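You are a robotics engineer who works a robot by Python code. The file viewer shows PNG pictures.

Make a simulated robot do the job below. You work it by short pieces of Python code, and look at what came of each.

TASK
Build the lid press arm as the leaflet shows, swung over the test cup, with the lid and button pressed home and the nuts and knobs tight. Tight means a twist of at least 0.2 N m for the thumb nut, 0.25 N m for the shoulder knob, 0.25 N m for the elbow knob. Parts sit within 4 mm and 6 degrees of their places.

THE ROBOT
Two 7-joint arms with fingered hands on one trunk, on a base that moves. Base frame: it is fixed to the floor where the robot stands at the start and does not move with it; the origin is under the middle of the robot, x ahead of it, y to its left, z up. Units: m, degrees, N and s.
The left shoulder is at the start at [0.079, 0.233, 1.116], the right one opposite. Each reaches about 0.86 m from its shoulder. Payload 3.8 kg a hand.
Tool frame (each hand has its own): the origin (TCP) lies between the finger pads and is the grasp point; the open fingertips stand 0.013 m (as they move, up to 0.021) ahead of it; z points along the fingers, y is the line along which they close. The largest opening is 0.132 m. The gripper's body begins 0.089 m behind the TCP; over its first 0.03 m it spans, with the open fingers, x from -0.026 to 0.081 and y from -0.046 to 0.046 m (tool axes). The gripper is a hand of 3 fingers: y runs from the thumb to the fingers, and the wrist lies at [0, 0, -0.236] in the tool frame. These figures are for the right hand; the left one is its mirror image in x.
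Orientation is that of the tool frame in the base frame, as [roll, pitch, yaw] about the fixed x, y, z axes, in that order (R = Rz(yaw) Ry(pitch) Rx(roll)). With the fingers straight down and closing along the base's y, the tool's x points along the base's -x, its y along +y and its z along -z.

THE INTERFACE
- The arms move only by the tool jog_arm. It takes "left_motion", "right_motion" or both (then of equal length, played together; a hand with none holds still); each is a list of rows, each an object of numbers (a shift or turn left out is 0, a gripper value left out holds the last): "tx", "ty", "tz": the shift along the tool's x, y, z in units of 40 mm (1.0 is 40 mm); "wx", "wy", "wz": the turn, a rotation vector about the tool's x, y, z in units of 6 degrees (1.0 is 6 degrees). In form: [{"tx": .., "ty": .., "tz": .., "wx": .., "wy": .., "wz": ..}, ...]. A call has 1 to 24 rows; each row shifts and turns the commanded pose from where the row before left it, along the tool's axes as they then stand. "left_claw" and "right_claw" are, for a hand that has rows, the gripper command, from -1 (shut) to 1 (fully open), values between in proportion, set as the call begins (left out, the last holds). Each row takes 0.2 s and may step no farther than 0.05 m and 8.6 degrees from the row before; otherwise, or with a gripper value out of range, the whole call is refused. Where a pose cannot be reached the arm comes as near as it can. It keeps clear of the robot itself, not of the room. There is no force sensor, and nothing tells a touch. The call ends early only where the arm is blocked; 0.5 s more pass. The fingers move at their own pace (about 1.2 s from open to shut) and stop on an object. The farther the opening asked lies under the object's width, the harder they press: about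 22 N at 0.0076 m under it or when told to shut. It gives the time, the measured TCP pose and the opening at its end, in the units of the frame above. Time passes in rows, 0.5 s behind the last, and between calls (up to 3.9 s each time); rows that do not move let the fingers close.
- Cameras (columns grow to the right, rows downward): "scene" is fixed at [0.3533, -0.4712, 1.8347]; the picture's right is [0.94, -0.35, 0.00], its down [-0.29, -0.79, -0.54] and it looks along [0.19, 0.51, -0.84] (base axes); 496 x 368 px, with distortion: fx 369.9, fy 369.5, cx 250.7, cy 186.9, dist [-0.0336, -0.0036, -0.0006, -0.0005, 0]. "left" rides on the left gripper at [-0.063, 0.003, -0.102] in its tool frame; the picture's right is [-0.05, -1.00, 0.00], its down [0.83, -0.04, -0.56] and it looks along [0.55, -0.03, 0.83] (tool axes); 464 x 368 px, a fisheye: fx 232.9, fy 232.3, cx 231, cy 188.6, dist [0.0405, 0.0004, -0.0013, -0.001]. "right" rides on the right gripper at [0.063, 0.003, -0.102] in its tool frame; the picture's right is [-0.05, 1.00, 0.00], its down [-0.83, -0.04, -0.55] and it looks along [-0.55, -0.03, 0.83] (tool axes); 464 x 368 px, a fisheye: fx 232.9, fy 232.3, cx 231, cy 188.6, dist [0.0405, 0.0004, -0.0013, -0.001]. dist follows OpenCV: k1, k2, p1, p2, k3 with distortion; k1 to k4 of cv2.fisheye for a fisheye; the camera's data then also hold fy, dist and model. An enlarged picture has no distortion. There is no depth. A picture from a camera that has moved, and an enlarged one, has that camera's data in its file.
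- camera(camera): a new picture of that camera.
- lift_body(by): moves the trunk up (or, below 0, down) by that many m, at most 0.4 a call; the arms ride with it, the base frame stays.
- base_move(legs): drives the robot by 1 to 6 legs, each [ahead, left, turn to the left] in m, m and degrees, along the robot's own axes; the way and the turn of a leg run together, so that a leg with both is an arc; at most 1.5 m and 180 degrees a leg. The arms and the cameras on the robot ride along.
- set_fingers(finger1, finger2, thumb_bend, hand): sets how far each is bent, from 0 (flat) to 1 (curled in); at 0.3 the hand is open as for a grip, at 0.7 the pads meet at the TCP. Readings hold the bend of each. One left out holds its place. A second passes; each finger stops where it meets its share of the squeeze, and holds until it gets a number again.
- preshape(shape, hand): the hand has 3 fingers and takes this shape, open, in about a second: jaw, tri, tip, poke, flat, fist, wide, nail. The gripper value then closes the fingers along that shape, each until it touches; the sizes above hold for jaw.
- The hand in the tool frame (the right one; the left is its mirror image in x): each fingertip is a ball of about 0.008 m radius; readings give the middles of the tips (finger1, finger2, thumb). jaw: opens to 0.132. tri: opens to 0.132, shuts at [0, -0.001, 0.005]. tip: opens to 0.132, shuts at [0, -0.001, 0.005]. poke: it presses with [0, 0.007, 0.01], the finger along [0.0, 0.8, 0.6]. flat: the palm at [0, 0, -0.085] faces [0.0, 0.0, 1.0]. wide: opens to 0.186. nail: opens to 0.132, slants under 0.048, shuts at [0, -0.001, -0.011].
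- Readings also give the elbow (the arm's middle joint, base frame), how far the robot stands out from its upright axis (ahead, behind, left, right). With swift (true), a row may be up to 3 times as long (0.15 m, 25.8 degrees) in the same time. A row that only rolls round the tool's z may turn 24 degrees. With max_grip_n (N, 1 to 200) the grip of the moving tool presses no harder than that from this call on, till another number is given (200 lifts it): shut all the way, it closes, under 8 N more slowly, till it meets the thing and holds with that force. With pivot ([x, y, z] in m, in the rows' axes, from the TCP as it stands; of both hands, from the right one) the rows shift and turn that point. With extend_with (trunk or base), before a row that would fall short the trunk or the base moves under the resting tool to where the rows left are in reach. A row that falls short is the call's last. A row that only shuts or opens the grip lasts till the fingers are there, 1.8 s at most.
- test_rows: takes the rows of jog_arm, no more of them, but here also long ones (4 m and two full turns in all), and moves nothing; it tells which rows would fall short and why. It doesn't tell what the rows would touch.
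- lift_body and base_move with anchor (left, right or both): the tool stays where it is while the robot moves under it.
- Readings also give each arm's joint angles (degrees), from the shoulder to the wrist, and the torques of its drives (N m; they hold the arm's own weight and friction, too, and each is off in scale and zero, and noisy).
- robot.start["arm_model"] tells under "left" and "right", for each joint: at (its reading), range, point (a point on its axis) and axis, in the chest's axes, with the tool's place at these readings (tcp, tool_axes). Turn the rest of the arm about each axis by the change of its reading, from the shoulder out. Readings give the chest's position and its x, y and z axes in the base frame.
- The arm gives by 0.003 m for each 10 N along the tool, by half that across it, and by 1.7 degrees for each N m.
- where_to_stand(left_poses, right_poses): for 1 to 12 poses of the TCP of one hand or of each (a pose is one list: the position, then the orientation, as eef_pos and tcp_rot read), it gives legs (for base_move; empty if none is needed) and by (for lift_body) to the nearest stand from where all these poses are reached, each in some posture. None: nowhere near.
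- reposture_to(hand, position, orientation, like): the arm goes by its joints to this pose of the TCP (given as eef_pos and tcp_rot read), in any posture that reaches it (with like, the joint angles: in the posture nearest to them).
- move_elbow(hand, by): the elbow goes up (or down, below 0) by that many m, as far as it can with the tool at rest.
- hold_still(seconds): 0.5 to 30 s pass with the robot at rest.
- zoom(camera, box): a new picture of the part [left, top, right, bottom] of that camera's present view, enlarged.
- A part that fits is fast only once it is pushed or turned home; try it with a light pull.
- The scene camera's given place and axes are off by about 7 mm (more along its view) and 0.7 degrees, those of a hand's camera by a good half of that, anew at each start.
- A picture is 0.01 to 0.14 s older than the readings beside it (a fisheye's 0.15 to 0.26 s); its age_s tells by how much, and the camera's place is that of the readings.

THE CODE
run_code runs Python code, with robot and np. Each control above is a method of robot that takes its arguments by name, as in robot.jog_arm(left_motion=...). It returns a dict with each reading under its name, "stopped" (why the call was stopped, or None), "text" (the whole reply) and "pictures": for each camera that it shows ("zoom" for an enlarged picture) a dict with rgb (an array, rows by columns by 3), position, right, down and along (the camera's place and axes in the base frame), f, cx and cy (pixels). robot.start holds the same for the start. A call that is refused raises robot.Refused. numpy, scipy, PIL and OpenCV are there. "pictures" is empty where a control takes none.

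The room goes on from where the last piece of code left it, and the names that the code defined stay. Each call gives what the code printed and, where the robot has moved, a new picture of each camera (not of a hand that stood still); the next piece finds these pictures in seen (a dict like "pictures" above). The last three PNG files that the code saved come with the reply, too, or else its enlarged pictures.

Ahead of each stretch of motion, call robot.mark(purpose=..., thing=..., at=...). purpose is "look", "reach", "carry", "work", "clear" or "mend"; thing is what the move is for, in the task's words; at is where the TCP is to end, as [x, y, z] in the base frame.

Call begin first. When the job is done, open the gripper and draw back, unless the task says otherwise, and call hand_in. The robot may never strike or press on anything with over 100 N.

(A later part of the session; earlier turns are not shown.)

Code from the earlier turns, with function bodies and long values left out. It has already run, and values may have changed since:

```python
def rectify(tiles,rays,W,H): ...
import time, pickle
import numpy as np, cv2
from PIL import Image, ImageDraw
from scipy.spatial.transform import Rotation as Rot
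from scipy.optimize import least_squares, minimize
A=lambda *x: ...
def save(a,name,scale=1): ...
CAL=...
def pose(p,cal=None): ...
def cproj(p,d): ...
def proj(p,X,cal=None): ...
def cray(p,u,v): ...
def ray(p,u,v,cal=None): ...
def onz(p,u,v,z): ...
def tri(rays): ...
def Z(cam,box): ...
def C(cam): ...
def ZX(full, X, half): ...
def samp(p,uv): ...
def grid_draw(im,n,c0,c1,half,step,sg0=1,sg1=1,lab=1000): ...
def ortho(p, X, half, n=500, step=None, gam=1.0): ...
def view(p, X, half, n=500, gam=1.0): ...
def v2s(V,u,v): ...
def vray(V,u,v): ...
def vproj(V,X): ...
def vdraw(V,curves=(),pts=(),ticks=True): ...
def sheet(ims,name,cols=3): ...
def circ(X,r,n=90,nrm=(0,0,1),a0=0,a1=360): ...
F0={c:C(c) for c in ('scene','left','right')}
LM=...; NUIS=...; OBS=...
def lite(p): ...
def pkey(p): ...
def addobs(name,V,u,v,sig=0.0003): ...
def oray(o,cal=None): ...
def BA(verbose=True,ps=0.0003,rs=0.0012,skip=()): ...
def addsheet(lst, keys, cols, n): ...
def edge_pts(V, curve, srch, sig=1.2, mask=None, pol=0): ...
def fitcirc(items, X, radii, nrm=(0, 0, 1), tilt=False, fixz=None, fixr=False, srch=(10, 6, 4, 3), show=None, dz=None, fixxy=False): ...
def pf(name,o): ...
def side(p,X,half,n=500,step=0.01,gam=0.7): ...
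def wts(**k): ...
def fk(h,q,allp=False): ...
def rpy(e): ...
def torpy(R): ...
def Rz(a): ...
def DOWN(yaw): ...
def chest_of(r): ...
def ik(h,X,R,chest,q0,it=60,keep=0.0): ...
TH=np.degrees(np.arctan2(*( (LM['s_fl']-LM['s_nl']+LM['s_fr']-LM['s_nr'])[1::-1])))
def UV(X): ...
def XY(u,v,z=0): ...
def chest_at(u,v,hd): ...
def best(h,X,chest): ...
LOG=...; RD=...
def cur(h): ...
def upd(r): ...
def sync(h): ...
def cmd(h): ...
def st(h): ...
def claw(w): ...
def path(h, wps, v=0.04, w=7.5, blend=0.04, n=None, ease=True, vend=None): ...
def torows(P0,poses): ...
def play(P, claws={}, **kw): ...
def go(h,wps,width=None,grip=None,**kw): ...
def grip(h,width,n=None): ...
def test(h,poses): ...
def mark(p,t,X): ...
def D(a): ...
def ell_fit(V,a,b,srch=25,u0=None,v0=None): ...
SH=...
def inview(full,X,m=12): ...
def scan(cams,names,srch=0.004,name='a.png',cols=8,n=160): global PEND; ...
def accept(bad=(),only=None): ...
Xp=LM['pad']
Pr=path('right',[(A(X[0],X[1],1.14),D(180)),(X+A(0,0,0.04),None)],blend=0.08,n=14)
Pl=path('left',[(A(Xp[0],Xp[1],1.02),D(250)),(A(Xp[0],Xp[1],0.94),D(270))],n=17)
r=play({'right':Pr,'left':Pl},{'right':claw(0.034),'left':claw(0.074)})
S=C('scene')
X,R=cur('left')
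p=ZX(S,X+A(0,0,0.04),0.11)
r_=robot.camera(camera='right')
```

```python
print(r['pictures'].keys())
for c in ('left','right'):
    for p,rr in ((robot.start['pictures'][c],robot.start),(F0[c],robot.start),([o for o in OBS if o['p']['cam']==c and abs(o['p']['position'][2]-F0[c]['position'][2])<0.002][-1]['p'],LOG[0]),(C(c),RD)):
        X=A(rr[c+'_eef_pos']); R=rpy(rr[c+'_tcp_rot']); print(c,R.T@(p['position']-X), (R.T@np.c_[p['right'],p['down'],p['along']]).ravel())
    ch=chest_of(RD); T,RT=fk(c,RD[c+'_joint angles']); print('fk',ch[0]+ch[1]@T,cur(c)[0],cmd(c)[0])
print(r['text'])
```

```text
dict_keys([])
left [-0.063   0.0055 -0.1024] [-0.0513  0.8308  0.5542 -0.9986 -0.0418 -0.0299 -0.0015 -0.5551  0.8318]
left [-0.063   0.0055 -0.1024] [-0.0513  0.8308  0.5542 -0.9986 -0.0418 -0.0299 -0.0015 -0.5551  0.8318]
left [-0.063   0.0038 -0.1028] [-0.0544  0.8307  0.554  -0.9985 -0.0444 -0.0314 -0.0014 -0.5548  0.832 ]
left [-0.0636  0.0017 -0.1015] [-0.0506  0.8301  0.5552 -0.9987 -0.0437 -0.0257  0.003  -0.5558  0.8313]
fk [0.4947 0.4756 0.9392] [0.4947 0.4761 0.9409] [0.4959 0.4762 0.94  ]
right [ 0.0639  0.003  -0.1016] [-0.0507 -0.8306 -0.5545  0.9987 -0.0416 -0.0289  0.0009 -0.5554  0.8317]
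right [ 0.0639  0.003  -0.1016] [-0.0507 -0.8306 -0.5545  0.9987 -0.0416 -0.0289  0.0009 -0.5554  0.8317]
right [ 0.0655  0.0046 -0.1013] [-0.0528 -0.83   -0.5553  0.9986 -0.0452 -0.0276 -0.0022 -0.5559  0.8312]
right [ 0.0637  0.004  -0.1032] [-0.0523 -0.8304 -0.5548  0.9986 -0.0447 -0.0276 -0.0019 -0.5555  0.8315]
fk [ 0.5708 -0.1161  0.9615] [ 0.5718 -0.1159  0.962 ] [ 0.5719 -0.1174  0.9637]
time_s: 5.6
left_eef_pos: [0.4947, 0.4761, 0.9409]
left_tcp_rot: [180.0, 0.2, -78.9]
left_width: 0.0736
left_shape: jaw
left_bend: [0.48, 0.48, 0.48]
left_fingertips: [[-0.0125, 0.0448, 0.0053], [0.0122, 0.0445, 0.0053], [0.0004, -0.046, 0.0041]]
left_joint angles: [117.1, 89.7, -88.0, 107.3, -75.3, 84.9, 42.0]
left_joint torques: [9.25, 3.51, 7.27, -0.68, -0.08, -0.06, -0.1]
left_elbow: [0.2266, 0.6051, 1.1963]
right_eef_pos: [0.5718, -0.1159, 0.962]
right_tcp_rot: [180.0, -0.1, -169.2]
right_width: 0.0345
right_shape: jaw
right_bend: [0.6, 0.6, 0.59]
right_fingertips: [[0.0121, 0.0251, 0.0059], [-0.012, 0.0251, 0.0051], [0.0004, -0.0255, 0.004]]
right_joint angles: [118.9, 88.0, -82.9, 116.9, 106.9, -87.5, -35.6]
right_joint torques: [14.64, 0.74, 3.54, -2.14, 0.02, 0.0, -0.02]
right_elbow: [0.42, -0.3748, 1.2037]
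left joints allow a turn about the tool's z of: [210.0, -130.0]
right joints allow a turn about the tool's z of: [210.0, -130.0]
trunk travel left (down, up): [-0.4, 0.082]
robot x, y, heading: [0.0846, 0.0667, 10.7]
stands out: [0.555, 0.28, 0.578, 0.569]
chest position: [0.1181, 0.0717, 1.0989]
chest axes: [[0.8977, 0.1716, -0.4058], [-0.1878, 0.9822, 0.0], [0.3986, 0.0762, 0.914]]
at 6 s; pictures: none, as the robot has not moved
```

```python
lib7=r'''
def _orth(M):
    U,_,Vt=np.linalg.svd(M); return U@Vt
MR=_orth(A([[-0.0518,-0.8306,-0.5544],[0.9987,-0.0433,-0.0285],[-0.0003,-0.5552,0.8317]]))
ML=np.diag([-1,1,1.])@MR@np.diag([-1,1,1.])
MOUNT={'right':(A(0.0633,0.0033,-0.102),MR),'left':(A(-0.0633,0.0033,-0.102),ML)}
def toolof(p):
    m,Rm=MOUNT[p['cam']]; R=_orth(np.c_[p['right'],p['down'],p['along']])@Rm.T
    return p['position']-R@m,R
def cur(h): return toolof(C(h))
def st(h):
    X,R=cur(h); Xc,Rc=cmd(h); u=UV(X)
    print(h,'t %.1f'%RD['time_s'],'uvz',u,'rpy',torpy(Rz(-TH)@R).round(1),'| meas-cmd mm',(UV(X-Xc)*1000).round(1),'deg',np.degrees(UV(Rot.from_matrix(R@Rc.T).as_rotvec())).round(2),'| w',RD[h+'_width'])
    print('   q',RD[h+'_joint angles'],'tau',RD[h+'_joint torques'],'elbow',UV(RD[h+'_elbow']).round(3),'tips',(A(RD[h+'_fingertips'])*1000).round(1).tolist())
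UP=A(0,0,1.)
def yoff(d):
    # where along the tool's y a round thing of diameter d sits between the three tips
    a=d/2+0.008; return (a-np.sqrt(a*a-0.012**2))/2-0.0004
def wread(d):
    a=d/2+0.008; return a+np.sqrt(a*a-0.012**2)-0.0165
'''
open('lib7.py','w').write(lib7); exec(lib7)
for c,pts in (('right',[(180,185),(150,197),(95,237)]),('left',[(313,182),(333,198),(385,238)])):
    p=C(c); X,R=toolof(p)
    for uv in pts:
        o,d=ray(p,*uv); o=R.T@(o-X); d=R.T@d; print(c,(o-d*o[0]/d[0])*1000)
st('right');st('left'); sync('right'); sync('left')
R=D(180); X=LM['sp1']-UP*0.010-R[:,1]*yoff(0.016)
mark('reach','spacer',X)
go('right',[(X+UP*0.025,R),(X,R)],width=0.024,v=0.015)
st('right')
```

```text
right [  0.     -22.7797  -1.3729]
right [  0.     -36.306  -11.0804]
right [  0.     -54.004  -39.1483]
left [  0.     -46.8183   8.9572]
left [  0.     -53.6193  -6.5886]
left [  0.     -69.8867 -37.6359]
right t 5.6 uvz [ 0.5392 -0.2213  0.9632] rpy [179.9  -0.1 179.9] | meas-cmd mm [-0.1  2.3 -0.5] deg [ 0.09  0.08 -0.15] | w 0.0345
   q [118.9, 88.0, -82.9, 116.9, 106.9, -87.5, -35.6] tau [14.64, 0.74, 3.54, -2.14, 0.02, 0.0, -0.02] elbow [ 0.341 -0.448  1.204] tips [[12.1, 25.1, 5.9], [-12.0, 25.1, 5.1], [0.4, -25.5, 4.0]]
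left t 5.6 uvz [0.5772 0.374  0.9404] rpy [179.8   0.1 -89.9] | meas-cmd mm [0.1 0.3 0.4] deg [0.15 0.15 0.12] | w 0.0736
   q [117.1, 89.7, -88.0, 107.3, -75.3, 84.9, 42.0] tau [9.25, 3.51, 7.27, -0.68, -0.08, -0.06, -0.1] elbow [0.337 0.551 1.196] tips [[-12.5, 44.8, 5.3], [12.2, 44.5, 5.3], [0.4, -46.0, 4.1]]
right t 7.1 uvz [ 0.5417 -0.2248  0.913 ] rpy [179.9  -0.1 180. ] | meas-cmd mm [-0.7 -0.1  0.1] deg [ 0.07  0.11 -0.05] | w 0.0224
   q [112.9, 87.3, -84.7, 118.1, 101.6, -81.6, -35.2] tau [14.42, 2.03, 3.52, -1.27, -0.03, 0.06, 0.01] elbow [ 0.348 -0.45   1.187] tips [[11.5, 20.4, 6.5], [-11.9, 20.4, 6.6], [-0.8, -21.1, 4.0]]
at 7 s; pictures: scene, right
```

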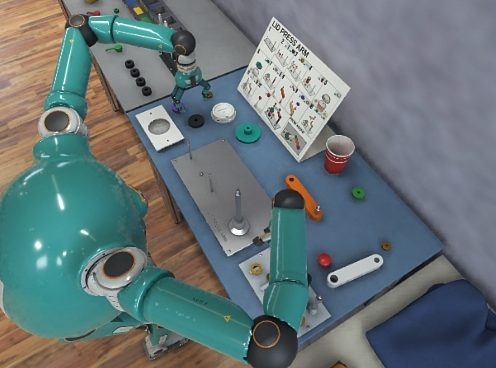

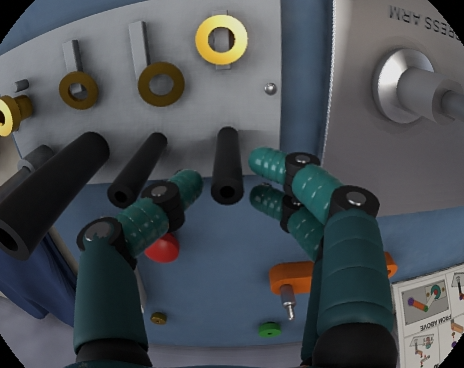

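```python
scan(['right'],['s_nr','t1','green','sp1','sp2','slv','w1'],cols=10,n=140,srch=0.003)
def intool(p,X):
    T,R=toolof(p); return R.T@(A(X)-T)*1000
p=C('right'); print(intool(p,LM['sp1']))
X,R=cur('right'); z=ZX(p,X,0.04); V=view(z,X,0.04,n=500,gam=0.7)
tips=[X+R@t for t in A(RD['right_fingertips'])]
o,_=pose(p)
save(vdraw(V,[circ(t,0.008,nrm=(o-t)) for t in tips]+[circ(LM['sp1'],0.008)],[X]),'b.png')
```

```text
[-0.6884  2.379  -9.8738]
at 7 s; pictures: a.png, b.png
```

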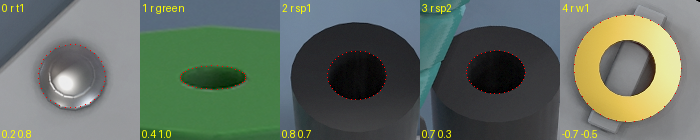

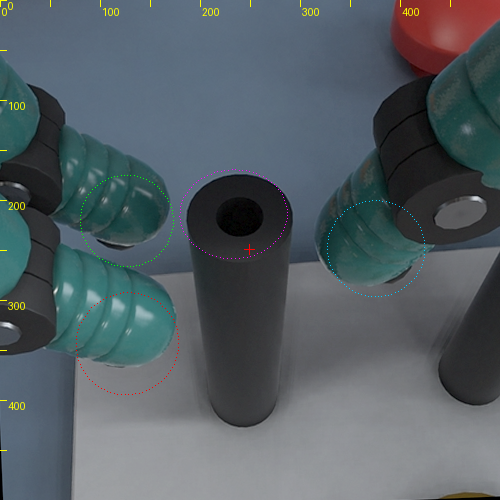

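```python
accept(); BA(1)
grip('right',0,12); st('right')
X,R=cmd('right')
mark('carry','spacer',X+UP*0.05)
go('right',[(X+UP*0.05,R)],v=0.012); st('right')
```

```text
scene mm [ -0.193   -3.1394 -11.153 ] deg [ 0.3512  0.3344 -0.7585] sd [1.7 1.8 2.3] [0.06 0.07 0.08]
left mm [-1.7234 -2.8195 -0.3371] deg [0.2117 0.498  0.2712] sd [0.5 1.4 2. ] [0.06 0.08 0.09]
right mm [2.6039 0.3981 1.7969] deg [0.3864 0.2707 0.1488] sd [0.7 1.5 2.1] [0.06 0.07 0.09]
rms mm 0.11214903652053902 nuis rms [0.1791 0.2324 0.2881 0.0554 0.0279 0.0443]
right t 8.2 uvz [ 0.5419 -0.225   0.9129] rpy [179.9  -0.  179.9] | meas-cmd mm [-0.5 -0.2  0.1] deg [ 0.09  0.05 -0.1 ] | w 0.0038
   q [112.9, 87.3, -84.7, 118.2, 101.5, -81.6, -35.2] tau [14.5, 1.31, 3.64, -1.61, 0.02, -0.09, 0.02] elbow [ 0.348 -0.45   1.187] tips [[11.9, 13.0, 6.4], [-12.0, 7.5, 5.7], [0.0, -12.0, 3.8]]
right t 9.9 uvz [ 0.5412 -0.2259  0.9626] rpy [-180.    -0.   179.9] | meas-cmd mm [-1.2 -1.1 -0.3] deg [-0.02  0.02 -0.15] | w 0.003
   q [117.1, 88.1, -80.9, 116.1, 106.5, -88.2, -36.3] tau [15.08, 0.94, 4.1, -2.36, -0.04, -0.09, -0.04] elbow [ 0.343 -0.451  1.199] tips [[11.9, 14.3, 6.5], [-12.5, 3.8, 3.0], [0.7, -9.0, 3.4]]
at 10 s; pictures: scene, right
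```

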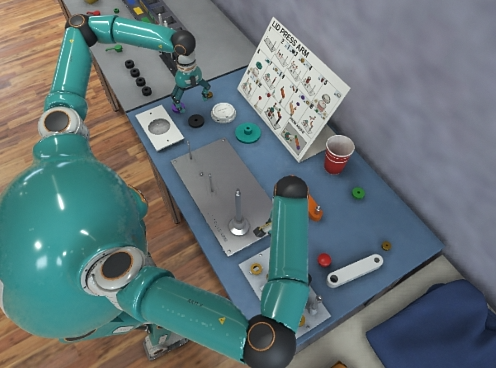

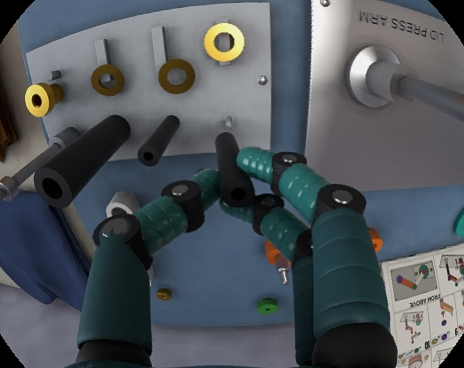

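```python
p=C('right'); X,R=toolof(p); z=ZX(p,X-UP*0.015,0.045); V=view(z,X-UP*0.015,0.04,n=600,gam=0.6)
tips=[X+R@t for t in A(RD['right_fingertips'])]
o,_=pose(p)
a=vdraw(V,[circ(t,0.008,nrm=(o-t)) for t in tips],[X])
pl=C('left'); z2=ZX(pl,X-UP*0.02,0.07); V2=view(z2,X-UP*0.02,0.06,n=600,gam=0.6)
sheet([a,vdraw(V2)],'a.png')
```

```text
at 10 s; pictures: a.png
```

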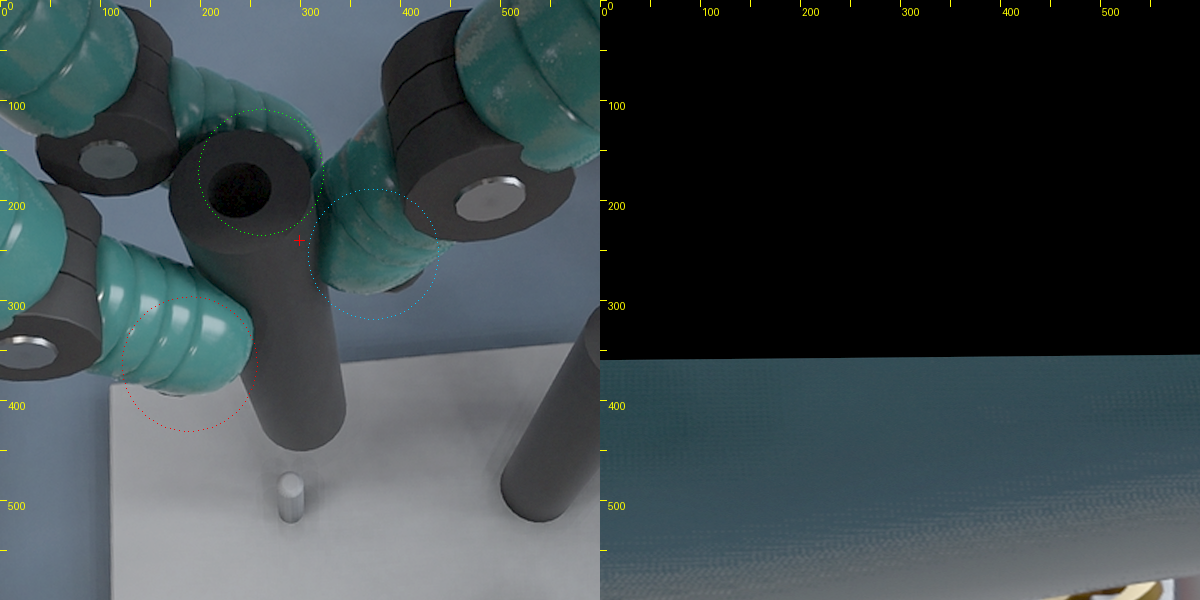

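```python
lib8=r'''
def fitmodel(Vs,fn,x0,free=None,srch=(12,8,5,3),show=None,prior=None):
    x=A(x0).copy(); free=np.ones(len(x),bool) if free is None else np.array(free,bool)
    for sr in srch:
        E=[[edge_pts(V,c,sr) for c in fn(x,V)] for V in Vs]
        def res(y):
            xx=x.copy(); xx[free]=y
            r=[(((vproj(V,c)-e[0])*e[1]).sum(1))[e[2]] for V,Ev in zip(Vs,E) for c,e in zip(fn(xx,V),Ev)]
            if prior: r.append(prior(xx))
            return np.concatenate(r)
        s=least_squares(res,x[free],x_scale=0.001,loss='cauchy',f_scale=0.8); x[free]=s.x
    if show is not None:
        for V in Vs: show.append(vdraw(V,fn(x,V)))
    return x,float(np.median(np.abs(s.fun)))
def nvec(x):
    n=A(x[3],x[4],1); return n/np.linalg.norm(n)
def arc(V,X,r,n,a0,a1,m=None):
    # angle 0 faces the camera; positive = to the right in the picture
    o,_=pose(V['src']); e1=(o-X)-n*((o-X)@n); e1/=np.linalg.norm(e1); e2=np.cross(n,e1)
    t=np.radians(np.linspace(a0,a1,m or max(8,int((a1-a0)/4))))[:,None]
    return X+r*(np.cos(t)*e1+np.sin(t)*e2)
def sil(V,X,r,n,s0,s1,sgn,m=40):
    o,_=pose(V['src']); w=(o-X)-n*((o-X)@n); d=np.linalg.norm(w); e1=w/d; e2=np.cross(n,e1)
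    c=r/d; P=X+r*(c*e1+sgn*np.sqrt(1-c*c)*e2)
    return P-np.linspace(s0,s1,m)[:,None]*n
def tubefn(ro,ri,L,s0=0.03,top=(-180,180)):
    def fn(x,V):
        n=nvec(x); X=x[:3]
        return [arc(V,X,ro,n,*top),arc(V,X,ri,n,-180,180),sil(V,X,ro,n,s0,L,1),sil(V,X,ro,n,s0,L,-1),arc(V,X-n*L,ro,n,-75,75)]
    return fn
def bydist(V,u,v,D):
    o,d=vray(V,u,v); return o+d*D
def tiltuv(n):
    m=UV(n); return np.degrees(np.arctan2(m[:2],m[2])).round(2)
'''
open('lib8.py','w').write(lib8); exec(lib8)
# spacer length from the one still standing
p2=ZX(p,LM['sp2']-UP*0.035,0.05); Vs=view(p2,LM['sp2']-UP*0.035,0.04,n=600,gam=0.6)
ims=[]
def fn2(x,V): return tubefn(x[5],x[6],x[7],0.005)(x,V)
x,m=fitmodel([Vs],fn2,[*LM['sp2'],0,0,0.008,0.0035,0.075],free=[1,1,0,0,0,1,1,1],show=ims); print(x,m)
Xt=onz(z,*v2s(V,240,190),X[2]+0.010)
Xb=onz(z,*v2s(V,302,408),X[2]-0.064); n=(Xt-Xb); n/=n[2]
x,m=fitmodel([V],tubefn(x[5],x[6],x[7],0.04),[*Xt,n[0],n[1]],show=ims); print(x,m,tiltuv(nvec(x)),intool(p,x[:3]))
sheet(ims,'a.png')
```

```text
[ 0.585  -0.1718  0.9227  0.      0.      0.008   0.0036  0.0757] 0.25195862488598914
[ 0.574  -0.1126  0.9727 -0.0664  0.0884] 0.24788843044287667 [-2.77  5.68] [ -1.0521   6.6556 -10.0842]
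at 10 s; pictures: a.png
```

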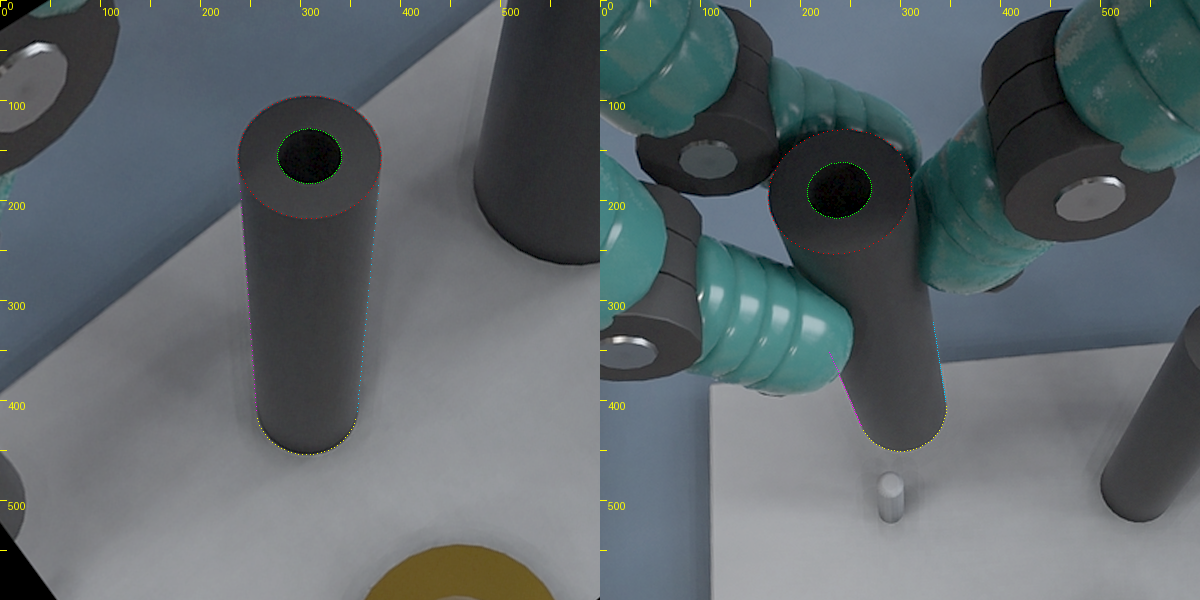

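```python
lib8+=r'''
def rmin(a,b):
    a=a/np.linalg.norm(a); b=b/np.linalg.norm(b); c=np.cross(a,b); s=np.linalg.norm(c)
    return np.eye(3) if s<1e-9 else Rot.from_rotvec(c/s*np.arctan2(s,a@b)).as_matrix()
def held(p,X,n):
    T,R=toolof(p); return R.T@(A(X)-T),R.T@A(n)
def posefor(R0,H,target,nt=A(0,0,1.)):
    R=rmin(R0@H[1],nt)@R0; return A(target)-R@H[0],R
'''
open('lib8.py','w').write(lib8); exec(lib8)
LSP=0.0757
H=held(p,x[:3]-nvec(x)*LSP,nvec(x)); print(H)
sync('right'); sync('left')
Xg,Rg=posefor(D(180),H,LM['stL']+UP*0.028)
mark('carry','spacer',Xg)
Pr=path('right',[(XY(0.56,-0.19,1.06),None),(XY(0.60,-0.07,1.07),Rg),(Xg+UP*0.02,Rg),(Xg,Rg)],blend=0.06,v=0.035)
Pl=path('left',[(A(*LM['pad'][:2],0.94),D(240))],n=8)
print(len(Pr)); test('right',Pr)
q=RD['right_joint angles']
for X_,R_ in Pr[::3]:
    q,e,el=ik('right',X_,R_,chest_of(RD),q); print(UV(X_).round(3),UV(el).round(3),q.round(0))
```

```text
(array([-0.0047, -0.0008,  0.0652]), array([ 0.0488,  0.0983, -0.994 ]))
18
every row is in reach
right fingertips at the last pose, as now bent (base frame): [[0.419, 0.317, 1.036], [0.445, 0.311, 1.037], [0.436, 0.297, 1.037]]
[ 0.543 -0.223  0.97 ] [ 0.344 -0.447  1.201] [118.  88. -80. 115. 107. -89. -36.]
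[ 0.562 -0.181  1.05 ] [ 0.379 -0.409  1.227] [127.  79. -77. 105. 113. -99. -33.]
[ 0.589 -0.086  1.068] [ 0.43  -0.342  1.235] [129.  63. -76.  93. 116. -98. -29.]
[0.567 0.012 1.067] [ 0.457 -0.278  1.244] [132.  51. -76.  91. 118. -95. -19.]
[0.53  0.107 1.064] [ 0.467 -0.202  1.253] [136.  38. -76.  87. 118. -91.  -9.]
[0.492 0.201 1.061] [ 0.457 -0.115  1.258] [140.  23. -76.  77. 119. -90.  -4.]
at 10 s; pictures: scene
```

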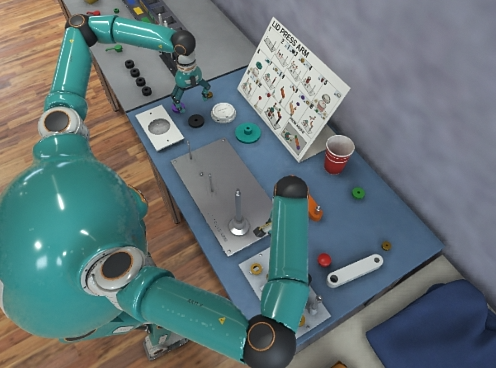

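```python
r=play({'right':Pr,'left':Pl}); st('right'); st('left')
scan(['right','left'],['s_nl','s_fl','s_nr','s_fr','plate_hL','plate_hR','pad','purple','teal','peg','stL','stR'],cols=10,n=140,srch=0.003)
def meas_tube(h,H,ro,ri,L,s0=0.04,half=0.045,extra=(),show=None):
    p=C(h); T,R=toolof(p); B=T+R@H[0]; n=R@H[1]; Xc=B+n*L*0.4
    V=view(ZX(p,Xc,half*1.1),Xc,half,n=600,gam=0.6)
    x,m=fitmodel([V],tubefn(ro,ri,L,s0),[*(B+n*L),n[0]/n[2],n[1]/n[2]],srch=(20,14,10,6,4,3),show=show)
    n=nvec(x); B=x[:3]-n*L
    print('tube bottom',UV(B),'tilt',tiltuv(n),'med %.2f'%m)
    return held(p,B,n),B,n,V
ims=[]
H,B,n,V=meas_tube('right',H,0.008,0.0036,LSP,show=ims); print(H)
pl=C('left'); V2=view(ZX(pl,LM['stL']+UP*0.02,0.05),LM['stL']+UP*0.02,0.04,n=600,gam=0.7)
ims.append(vdraw(V2,[circ(B,0.008,nrm=n),circ(LM['stL'],0.002)]))
sheet(ims,'b.png')
```

```text
right t 13.9 uvz [0.4837 0.2175 1.0403] rpy [ 174.3   -2.6 -179.6] | meas-cmd mm [-1.6 -0.4 -0.5] deg [ 0.08 -0.16  0.24] | w 0.0024
   q [139.6, 20.6, -77.4, 77.6, 117.6, -86.9, -2.4] tau [19.52, 4.84, 3.43, -2.54, -0.02, 0.2, 0.06] elbow [ 0.46  -0.101  1.249] tips [[12.0, 13.4, 6.0], [-12.0, 3.1, 4.1], [0.1, -9.0, 4.1]]
left t 13.9 uvz [0.5803 0.3753 0.9404] rpy [-179.9   -0.1 -119.8] | meas-cmd mm [ 1.2 -0.7  0.4] deg [-0.12 -0.09  0.17] | w 0.0736
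   q [115.0, 89.6, -85.3, 106.7, -75.7, 85.5, 11.7] tau [9.7, 3.56, 7.14, -1.06, -0.01, -0.03, -0.02] elbow [0.338 0.551 1.192] tips [[-12.5, 44.8, 5.3], [12.2, 44.5, 5.3], [0.4, -46.0, 4.1]]
tube bottom [0.4847 0.2247 0.9755] tilt [ 0.82 -1.72] med 0.25
(array([-0.004 ,  0.0007,  0.065 ]), array([ 0.0318,  0.0697, -0.9971]))
at 14 s; pictures: scene, right, left, a.png, b.png
```

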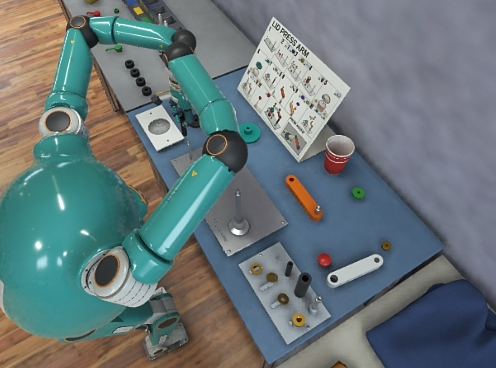

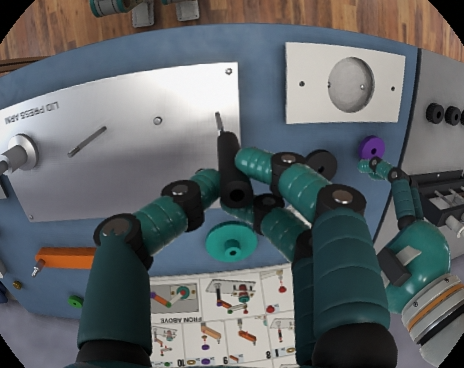

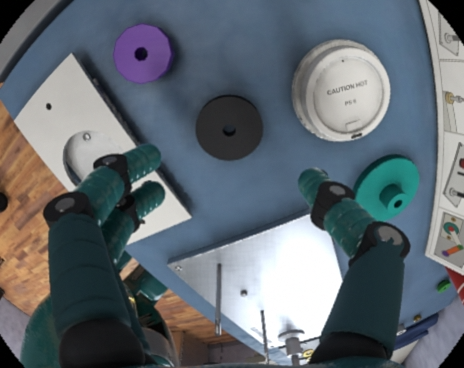

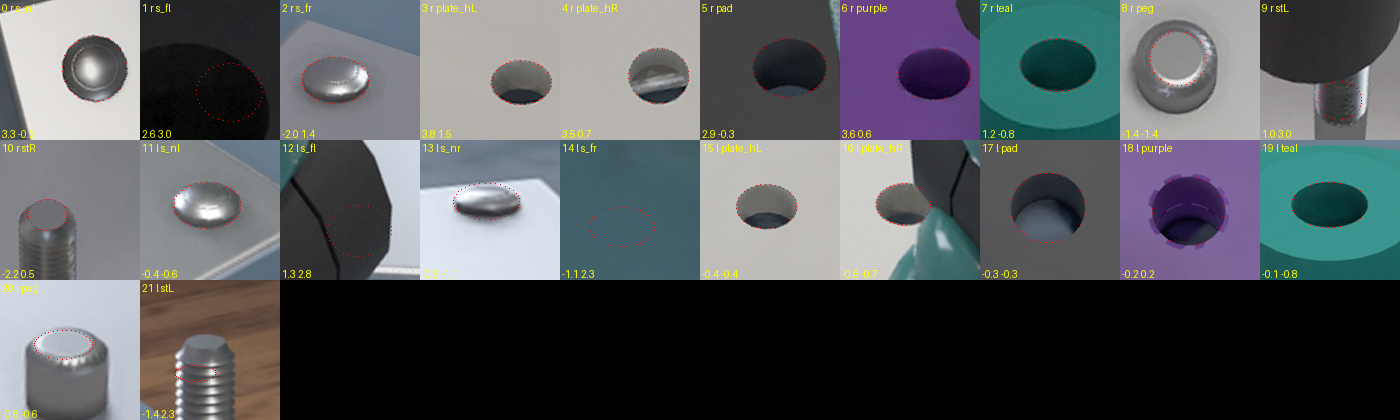

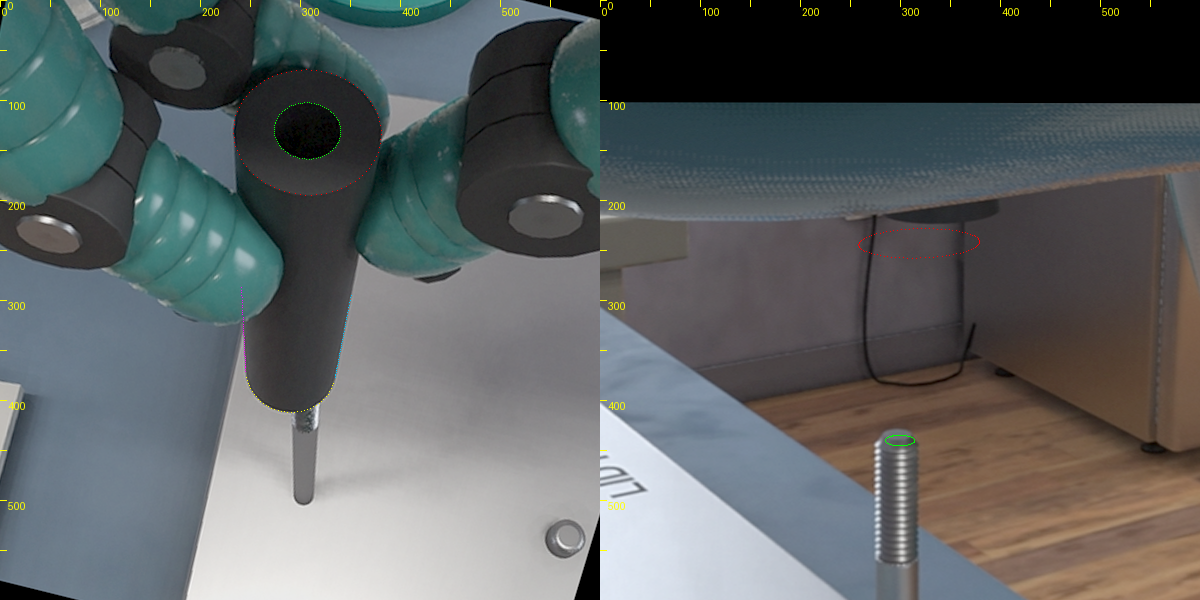

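```python
lib9=r'''
def rawpose(p):
    return A(p['position']),_orth(np.c_[p['right'],p['down'],p['along']])
def nompose(p):
    o,R=rawpose(p); nu=NUIS.get(pkey(p))
    if nu is not None: o=o+nu[:3]; R=Rot.from_rotvec(nu[3:]).as_matrix()@R
    return o,R
def pose(p,cal=None):
    o,R=rawpose(p) if cal is not None else nompose(p)
    cal=(cal or CAL)[p['cam']]
    return o+R@cal[:3], R@Rot.from_rotvec(cal[3:]).as_matrix()
def toolof(p):
    m,Rm=MOUNT[p['cam']]; o,R=nompose(p); R=R@Rm.T
    return o-R@m,R
'''
open('lib9.py','w').write(lib9); exec(lib9)
accept(bad=(1,9,12,14,16,21)); addobs('stL',PEND[21][1],65.5,62,0.0003)
def shown():
    for k,v in NUIS.items(): print(k[0],UV(k[1:4]).round(3),(UV(v[:3])*1000).round(2),np.degrees(UV(v[3:])).round(2))
BA(1,ps=0.0015,rs=0.003); shown()
for k in ('s_nl','s_fl','s_nr','s_fr','stL','stR','peg','post','sp2','pad'): print(k,UV(LM[k]))
print(C('right')['position'],C('right')['position'],RD['right_eef_pos'],cur('right')[0])
```

```text
scene mm [ -2.039   -2.5996 -10.6282] deg [ 0.3399  0.3985 -0.6153] sd [2.3 2.1 3.3] [0.07 0.09 0.12]
left mm [-1.2606 -2.379   0.2622] deg [0.196  0.41   0.3921] sd [1.1 1.6 2.1] [0.09 0.12 0.14]
right mm [ 2.7739 -0.5531  0.6609] deg [0.4091 0.1347 0.2216] sd [1.5 1.6 2.2] [0.1  0.11 0.13]
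rms mm 0.10427031457688074 nuis rms [0.7392 0.4008 0.8802 0.0623 0.0581 0.0518]
left [0.535 0.196 1.249] [ 0.51 -0.63  0.72] [-0.07 -0.03  0.08]
right [ 0.209 -0.123  1.332] [ 0.39  0.52 -0.41] [ 0.14 -0.01 -0.03]
left [0.586 0.341 1.25 ] [ 0.52  0.14 -0.56] [0.03 0.01 0.  ]
right [ 0.324 -0.032  1.333] [ 1.28 -0.44 -0.56] [ 0.01  0.04 -0.  ]
left [0.574 0.437 1.043] [-0.61 -0.31 -0.22] [-0.01 -0.12 -0.09]
right [ 0.476 -0.218  1.065] [-0.33 -0.44 -0.93] [ 0.02 -0.03 -0.01]
right [ 0.479 -0.222  1.015] [0.06 0.33 0.05] [-0.01 -0.02 -0.05]
left [0.609 0.432 1.042] [-0.33 -0.06 -0.39] [ 0.04 -0.04 -0.02]
right [0.425 0.21  1.145] [-1.3   0.69  2.14] [-0.07  0.11  0.07]
s_nl [0.4337 0.2402 0.8524]
s_fl [0.6197 0.2397 0.8524]
s_nr [ 0.4327 -0.1358  0.8524]
s_fr [ 0.6187 -0.1363  0.8524]
stL [0.4866 0.223  0.9477]
stR [0.4863 0.0711 0.9478]
peg [0.4865 0.1473 0.8598]
post [ 0.4959 -0.0828  1.0584]
sp2 [ 0.5403 -0.2781  0.9229]
pad [0.5791 0.3751 0.8519]
[0.3777 0.2869 1.1449] [0.3777 0.2869 1.1449] [0.4348, 0.3056, 1.0408] [0.4322 0.3055 1.0423]
at 14 s; pictures: none, as the robot has not moved
```

```python
ims=[]
H,B,n,V=meas_tube('right',H,0.008,0.0036,LSP); print(H, 'off mm',UV(B-LM['stL'])*1000)
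def rodc(V,X,r,s0,s1): return [sil(V,X,r,UP,s0,s1,1),sil(V,X,r,UP,s0,s1,-1)]
ims.append(vdraw(V,rodc(V,LM['stL'],0.003,0.02,0.095)))
ims.append(vdraw(V2,[circ(B,0.008,nrm=n),circ(LM['stL'],0.002)]))
sheet(ims,'b.png')
```

```text
tube bottom [0.4815 0.2251 0.9779] tilt [ 1.   -1.57] med 0.25
(array([-0.0025,  0.0006,  0.0648]), array([ 0.0307,  0.071 , -0.997 ])) off mm [-5.094   2.0227 30.1414]
at 14 s; pictures: b.png
```

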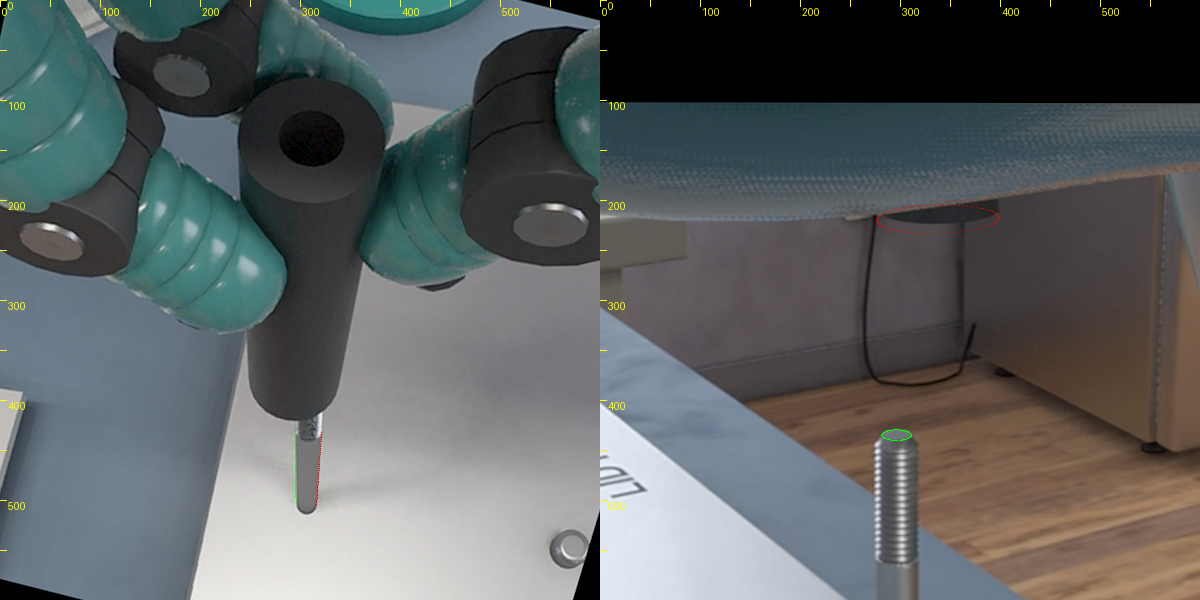

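```python
sync('right')
Xg,Rg=posefor(cmd('right')[1],H,LM['stL']+UP*0.003)
mark('carry','spacer',Xg)
go('right',[(Xg+UP*0.008,Rg),(Xg,Rg)],v=0.008); st('right')
scan(['right'],['s_nl','s_fr','plate_hL','plate_hR','pad','purple','teal','peg','stR'],cols=10,n=140,srch=0.004)
```

```text
right t 15.4 uvz [0.4885 0.2186 1.0123] rpy [ 175.8   -1.7 -179.6] | meas-cmd mm [ 2.3  0.7 -3. ] deg [ 0.1  -0.06  0.02] | w 0.0024
   q [137.8, 19.4, -79.8, 78.6, 115.3, -84.9, -1.9] tau [19.83, 5.0, 3.76, -3.3, -0.03, 0.2, 0.02] elbow [ 0.462 -0.096  1.243] tips [[12.0, 13.4, 6.0], [-12.0, 3.1, 4.1], [0.1, -9.0, 4.1]]
at 15 s; pictures: scene, right, a.png
```

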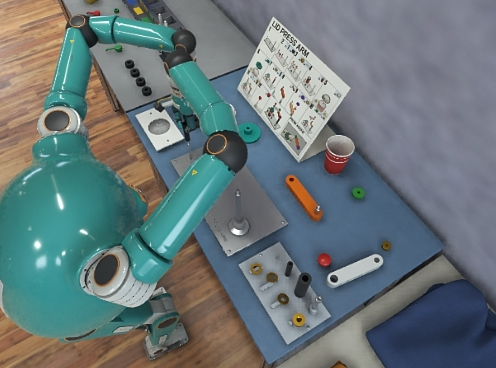

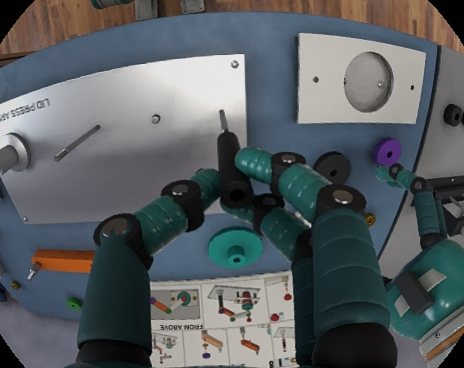

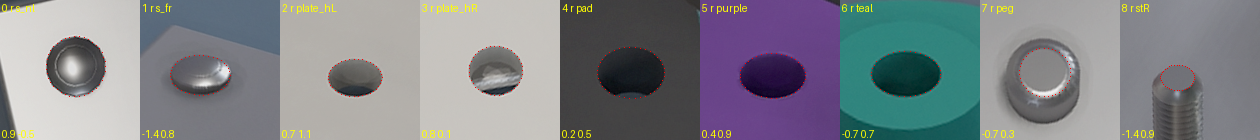

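```python
lib9+=r'''
if 'ACT' not in globals(): ACT=['s_nl','s_fl','s_nr','s_fr','t1','plate_hL','plate_hR','pad','purple','green','orH','whB','whS','teal','sp2','slv','w1','bush','peg','stL','stR','post']
def detect(full,names,srch=0.004,n=140):
    out=[]
    for k in names:
        X=LM[k]
        if not inview(full,X,8): continue
        r,hh=SH[k]; half=r+srch+0.002
        o,_=pose(full); Dd=np.linalg.norm(X-o); se=abs(X[2]-o[2])/Dd
        if se<0.2 or X[2]>o[2]: continue
        p=ZX(full,X,max(half*1.5,Dd*0.06)); V=view(p,X,half,n=n,gam=0.7); sc=n/2/half
        a,b=r*sc,np.sqrt((r*se)**2+hh*hh*(1-se*se))*sc
        x,s=ell_fit(V,a,b,int(srch*sc))
        d=V['Rv']@A((x[0]-V['cv'])/V['fv'],(x[1]-V['cv'])/V['fv'],1)
        out.append(dict(k=k,V=V,x=x,s=s,d=d/np.linalg.norm(d),ok=abs(x[2]-a)/sc<0.0005 and abs(x[3]-b)/sc<0.0005))
    return out
def loc(h,names=None,show=None,keep=True,srch=0.004,ps=0.002,rs=0.002):
    full=C(h); key=pkey(full); det=detect(full,names or ACT,srch)
    o0,R0=rawpose(full); cal=CAL[h]; Rc=Rot.from_rotvec(cal[3:]).as_matrix()
    good=[d for d in det if d['ok'] and d['s']>1.3]
    def rr(nu,ds):
        R=Rot.from_rotvec(nu[3:]).as_matrix()@R0; o=o0+nu[:3]+R@cal[:3]; R=R@Rc
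        return A([np.cross((LM[d['k']]-o)@R,d['d']) for d in ds])
    def solve(ds,loss='linear'):
        return least_squares(lambda nu:np.r_[rr(nu,ds).ravel()/0.0002,nu/A(ps,ps,ps,rs,rs,rs)],np.zeros(6),x_scale=0.001,loss=loss)
    if len(good)<2: print('loc: too few',[(d['k'],round(d['s'],1),d['ok']) for d in det]); return det
    best=None
    for i in range(len(good)):
        for j in range(i+1,len(good)):
            s=solve([good[i],good[j]]); e=np.linalg.norm(rr(s.x,good),axis=1)
            sc=np.minimum(e/0.0007,1).__pow__(2).sum()+0.1*((s.x/A(ps,ps,ps,rs,rs,rs))**2).sum()
            if best is None or sc<best[0]: best=(sc,e)
    inl=[d for d,e in zip(good,best[1]) if e<0.0009]
    for it in range(2):
        s=solve(inl); e=np.linalg.norm(rr(s.x,good),axis=1); inl=[d for d,x in zip(good,e) if x<0.0006] or inl
    s=solve(inl); NUIS[key]=s.x; e=np.linalg.norm(rr(s.x,inl),axis=1)
    sd=np.sqrt(np.diag(np.linalg.inv(s.jac.T@s.jac)))
    print('loc',h,'corr',(UV(s.x[:3])*1000).round(1),np.degrees(UV(s.x[3:])).round(2),'sd',(sd[:3]*1000).round(1),{d['k']:round(float(x*1000),1) for d,x in zip(inl,e)})
    if keep and len(inl)>=3:
        have={o['name'] for o in OBS if o['key']==key}
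        for d in inl:
            if d['k'] not in have: addobs(d['k'],d['V'],d['x'][0],d['x'][1],0.0002)
    if show:
        ims=[]
        for d in det:
            x=d['x']; I=Image.fromarray(d['V']['rgb']); Dr=ImageDraw.Draw(I)
            for t in np.linspace(0,6.283,40): Dr.point((round(x[0]+x[2]*np.cos(t)),round(x[1]+x[3]*np.sin(t))),fill=(0,255,0) if any(d is i for i in inl) else (255,0,0))
            Dr.text((2,2),'%s %.1f'%(d['k'],d['s']),fill=(255,255,0)); ims.append(np.array(I))
        sheet(ims,show,10)
    return det
def gone(*ks):
    for k in ks:
        if k in ACT: ACT.remove(k)
def look(c,X,half,n=500,gam=0.7):
    return view(ZX(C(c),X,half*1.25),X,half,n=n,gam=gam)
'''
open('lib9.py','w').write(lib9); exec(lib9)
t0=time.time(); det=loc('right',show='a.png'); print(time.time()-t0)
H,B,n,V=meas_tube('right',H,0.008,0.0036,LSP); print(H, 'off mm',UV(B-LM['stL'])*1000)
V2=look('left',LM['stL']+UP*0.005,0.025)
V3=look('scene',LM['stL']+UP*0.005,0.025)
sheet([vdraw(v,[circ(B,0.008,nrm=n),circ(LM['stL'],0.002)]) for v in (V2,V3)],'b.png')
```

```text
loc right corr [-1.1 -0.8  1.4] [ 0.1  -0.03 -0.06] sd [0.2 0.2 0.2] {'s_nl': 0.1, 's_fr': 0.1, 'plate_hL': 0.1, 'plate_hR': 0.1, 'pad': 0.0, 'purple': 0.1, 'green': 0.2, 'orH': 0.3, 'teal': 0.1, 'peg': 0.4, 'stR': 0.1}
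16.060394048690796
tube bottom [0.4881 0.2233 0.9492] tilt [-0.12 -0.26] med 0.25
(array([-0.0025,  0.0006,  0.0647]), array([ 0.0313,  0.0699, -0.9971])) off mm [1.4409 0.2987 1.515 ]
at 15 s; pictures: a.png, b.png
```

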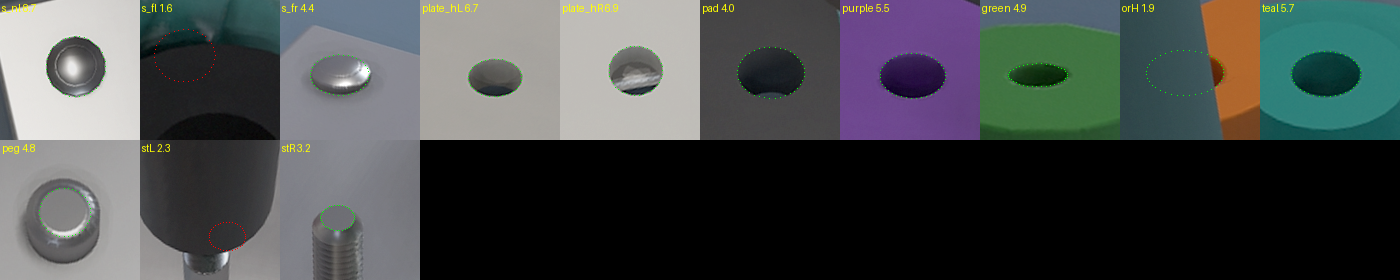

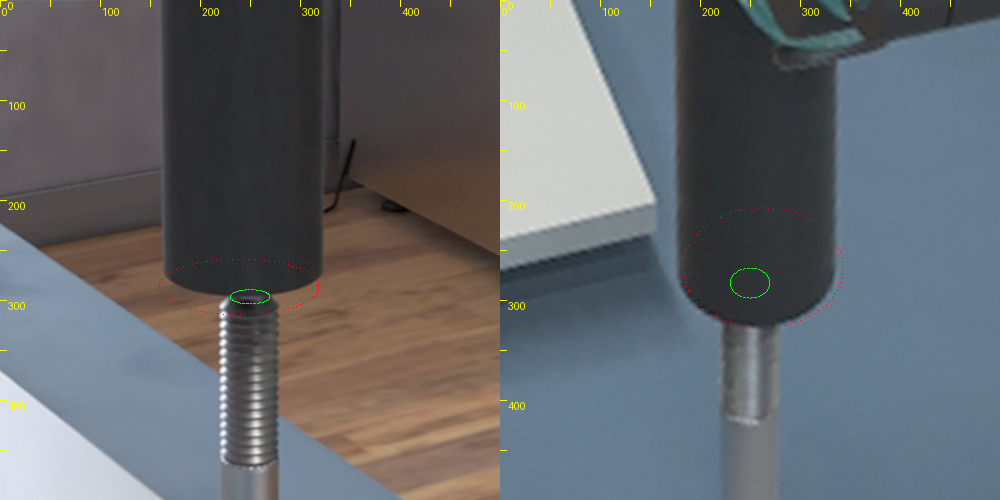

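```python
sync('right'); X,R=cmd('right'); X1=X+XY(-0.0008,-0.0002)
mark('carry','spacer',X1-UP*0.098)
go('right',[(X1-UP*0.001,R),(X1-UP*0.02,R)],v=0.004,blend=0.001); st('right')
H2,B,n,V=meas_tube('right',H,0.008,0.0036,LSP); print(H2)
sheet([vdraw(look(c,LM['stL'],0.03,n=400)) for c in ('left','scene')],'b.png')
```

```text
right t 17.4 uvz [0.4865 0.2176 0.9936] rpy [ 175.8   -1.6 -179.7] | meas-cmd mm [-0.2 -0.1 -0.2] deg [-0.05 -0.09 -0.08] | w 0.0024
   q [136.0, 19.2, -80.6, 80.5, 113.6, -83.1, -0.8] tau [19.82, 4.89, 3.6, -2.65, -0.03, 0.12, 0.01] elbow [ 0.465 -0.098  1.232] tips [[12.0, 13.4, 6.0], [-11.7, 3.2, 4.1], [0.1, -9.0, 4.1]]
tube bottom [0.4869 0.2229 0.9292] tilt [ 0.01 -0.05] med 0.25
(array([-0.0023,  0.0005,  0.0646]), array([ 0.0275,  0.0727, -0.997 ]))
at 17 s; pictures: scene, right, b.png
```

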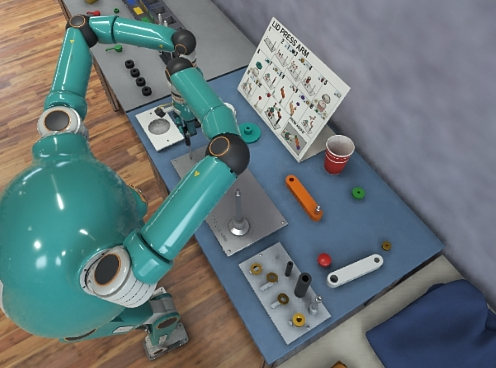

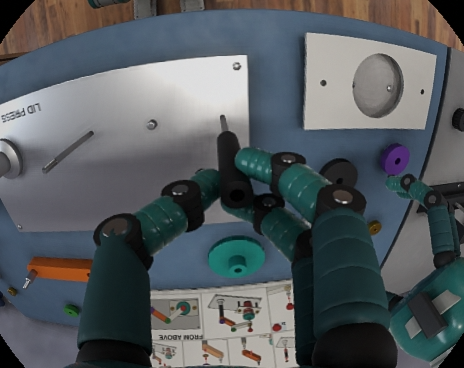

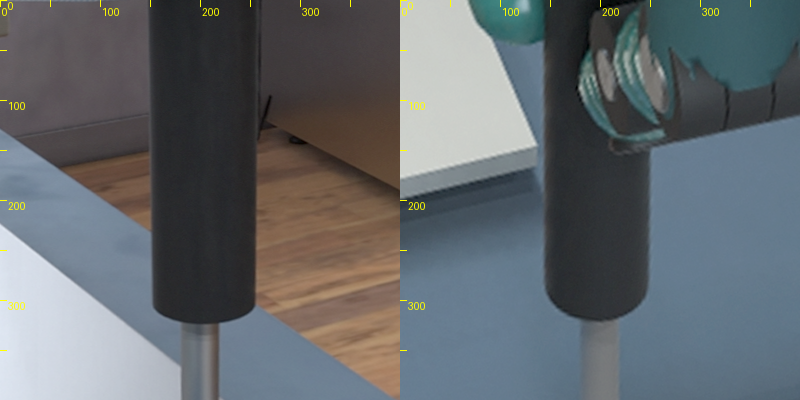

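```python
X,R=cmd('right')
go('right',[(X-UP*0.0775,R)],v=0.012); st('right')
X,R=cmd('right')
mark('clear','spacer',X+UP*0.08)
grip('right',0.03)
go('right',[(X+UP*0.08,R)],v=0.025); st('right')
sheet([vdraw(look(c,LM['stL']-UP*0.045,0.06,n=400)) for c in ('left','scene')],'b.png')
```

```text
right t 19.7 uvz [0.4861 0.2183 0.9151] rpy [ 175.8   -1.6 -179.6] | meas-cmd mm [-0.6  0.6 -1.2] deg [-0.04 -0.03  0.06] | w 0.0019
   q [130.5, 17.3, -86.5, 83.9, 108.5, -75.1, 1.2] tau [20.5, 3.78, 3.78, -1.66, 0.07, 0.16, 0.07] elbow [ 0.476 -0.095  1.198] tips [[12.0, 13.4, 6.0], [-11.7, 3.2, 4.1], [0.1, -9.0, 4.1]]
right t 22.6 uvz [0.4875 0.2161 0.996 ] rpy [ 175.7   -1.6 -179.7] | meas-cmd mm [ 0.8 -1.6 -0.3] deg [-0.01 -0.09 -0.02] | w 0.0306
   q [137.2, 19.6, -81.5, 80.3, 114.9, -82.6, -1.3] tau [19.52, 3.92, 3.39, -3.03, -0.05, 0.07, -0.01] elbow [ 0.462 -0.099  1.235] tips [[12.4, 23.7, 4.9], [-12.2, 22.0, 5.1], [1.0, -24.4, 3.5]]
at 23 s; pictures: scene, right, b.png
```

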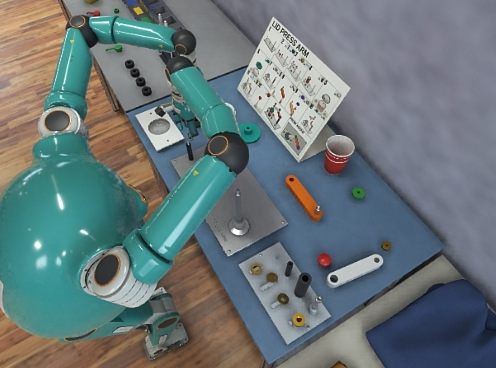

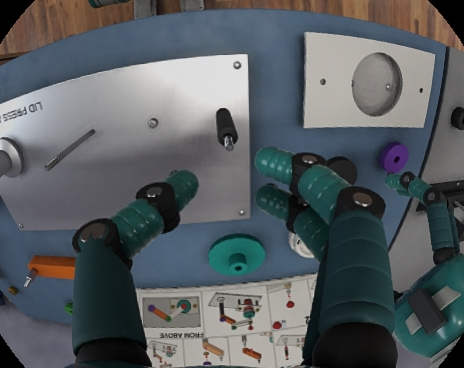

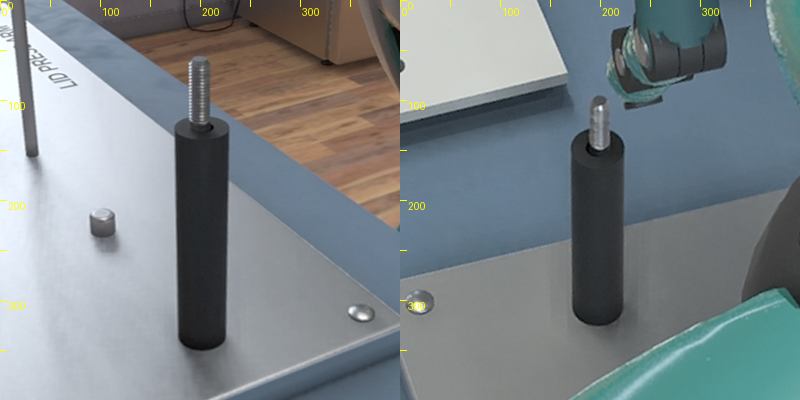

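```python
loc('right'); 
X,R=cur('left'); tips=[X+R@t for t in A([[-0.012,0.0447,0.005],[0.012,0.0447,0.005],[0,-0.0458,0.004]])]
ims=[]
for c in ('right','scene','left'):
    for t in (tips[1],tips[2]):
        V=look(c,t,0.03,n=400); o,_=pose(V['src']); ims.append(vdraw(V,[circ(t_,0.008,nrm=o-t_) for t_ in tips]))
sheet(ims[0::2]+ims[1::2],'a.png',3)
```

```text
loc right corr [-0.7  0.6  0.6] [ 0.09 -0.01  0.  ] sd [0.2 0.2 0.2] {'s_nl': 0.1, 's_fl': 0.2, 's_fr': 0.1, 'plate_hL': 0.1, 'plate_hR': 0.2, 'purple': 0.1, 'teal': 0.1, 'peg': 0.5, 'stR': 0.1}
at 23 s; pictures: a.png
```

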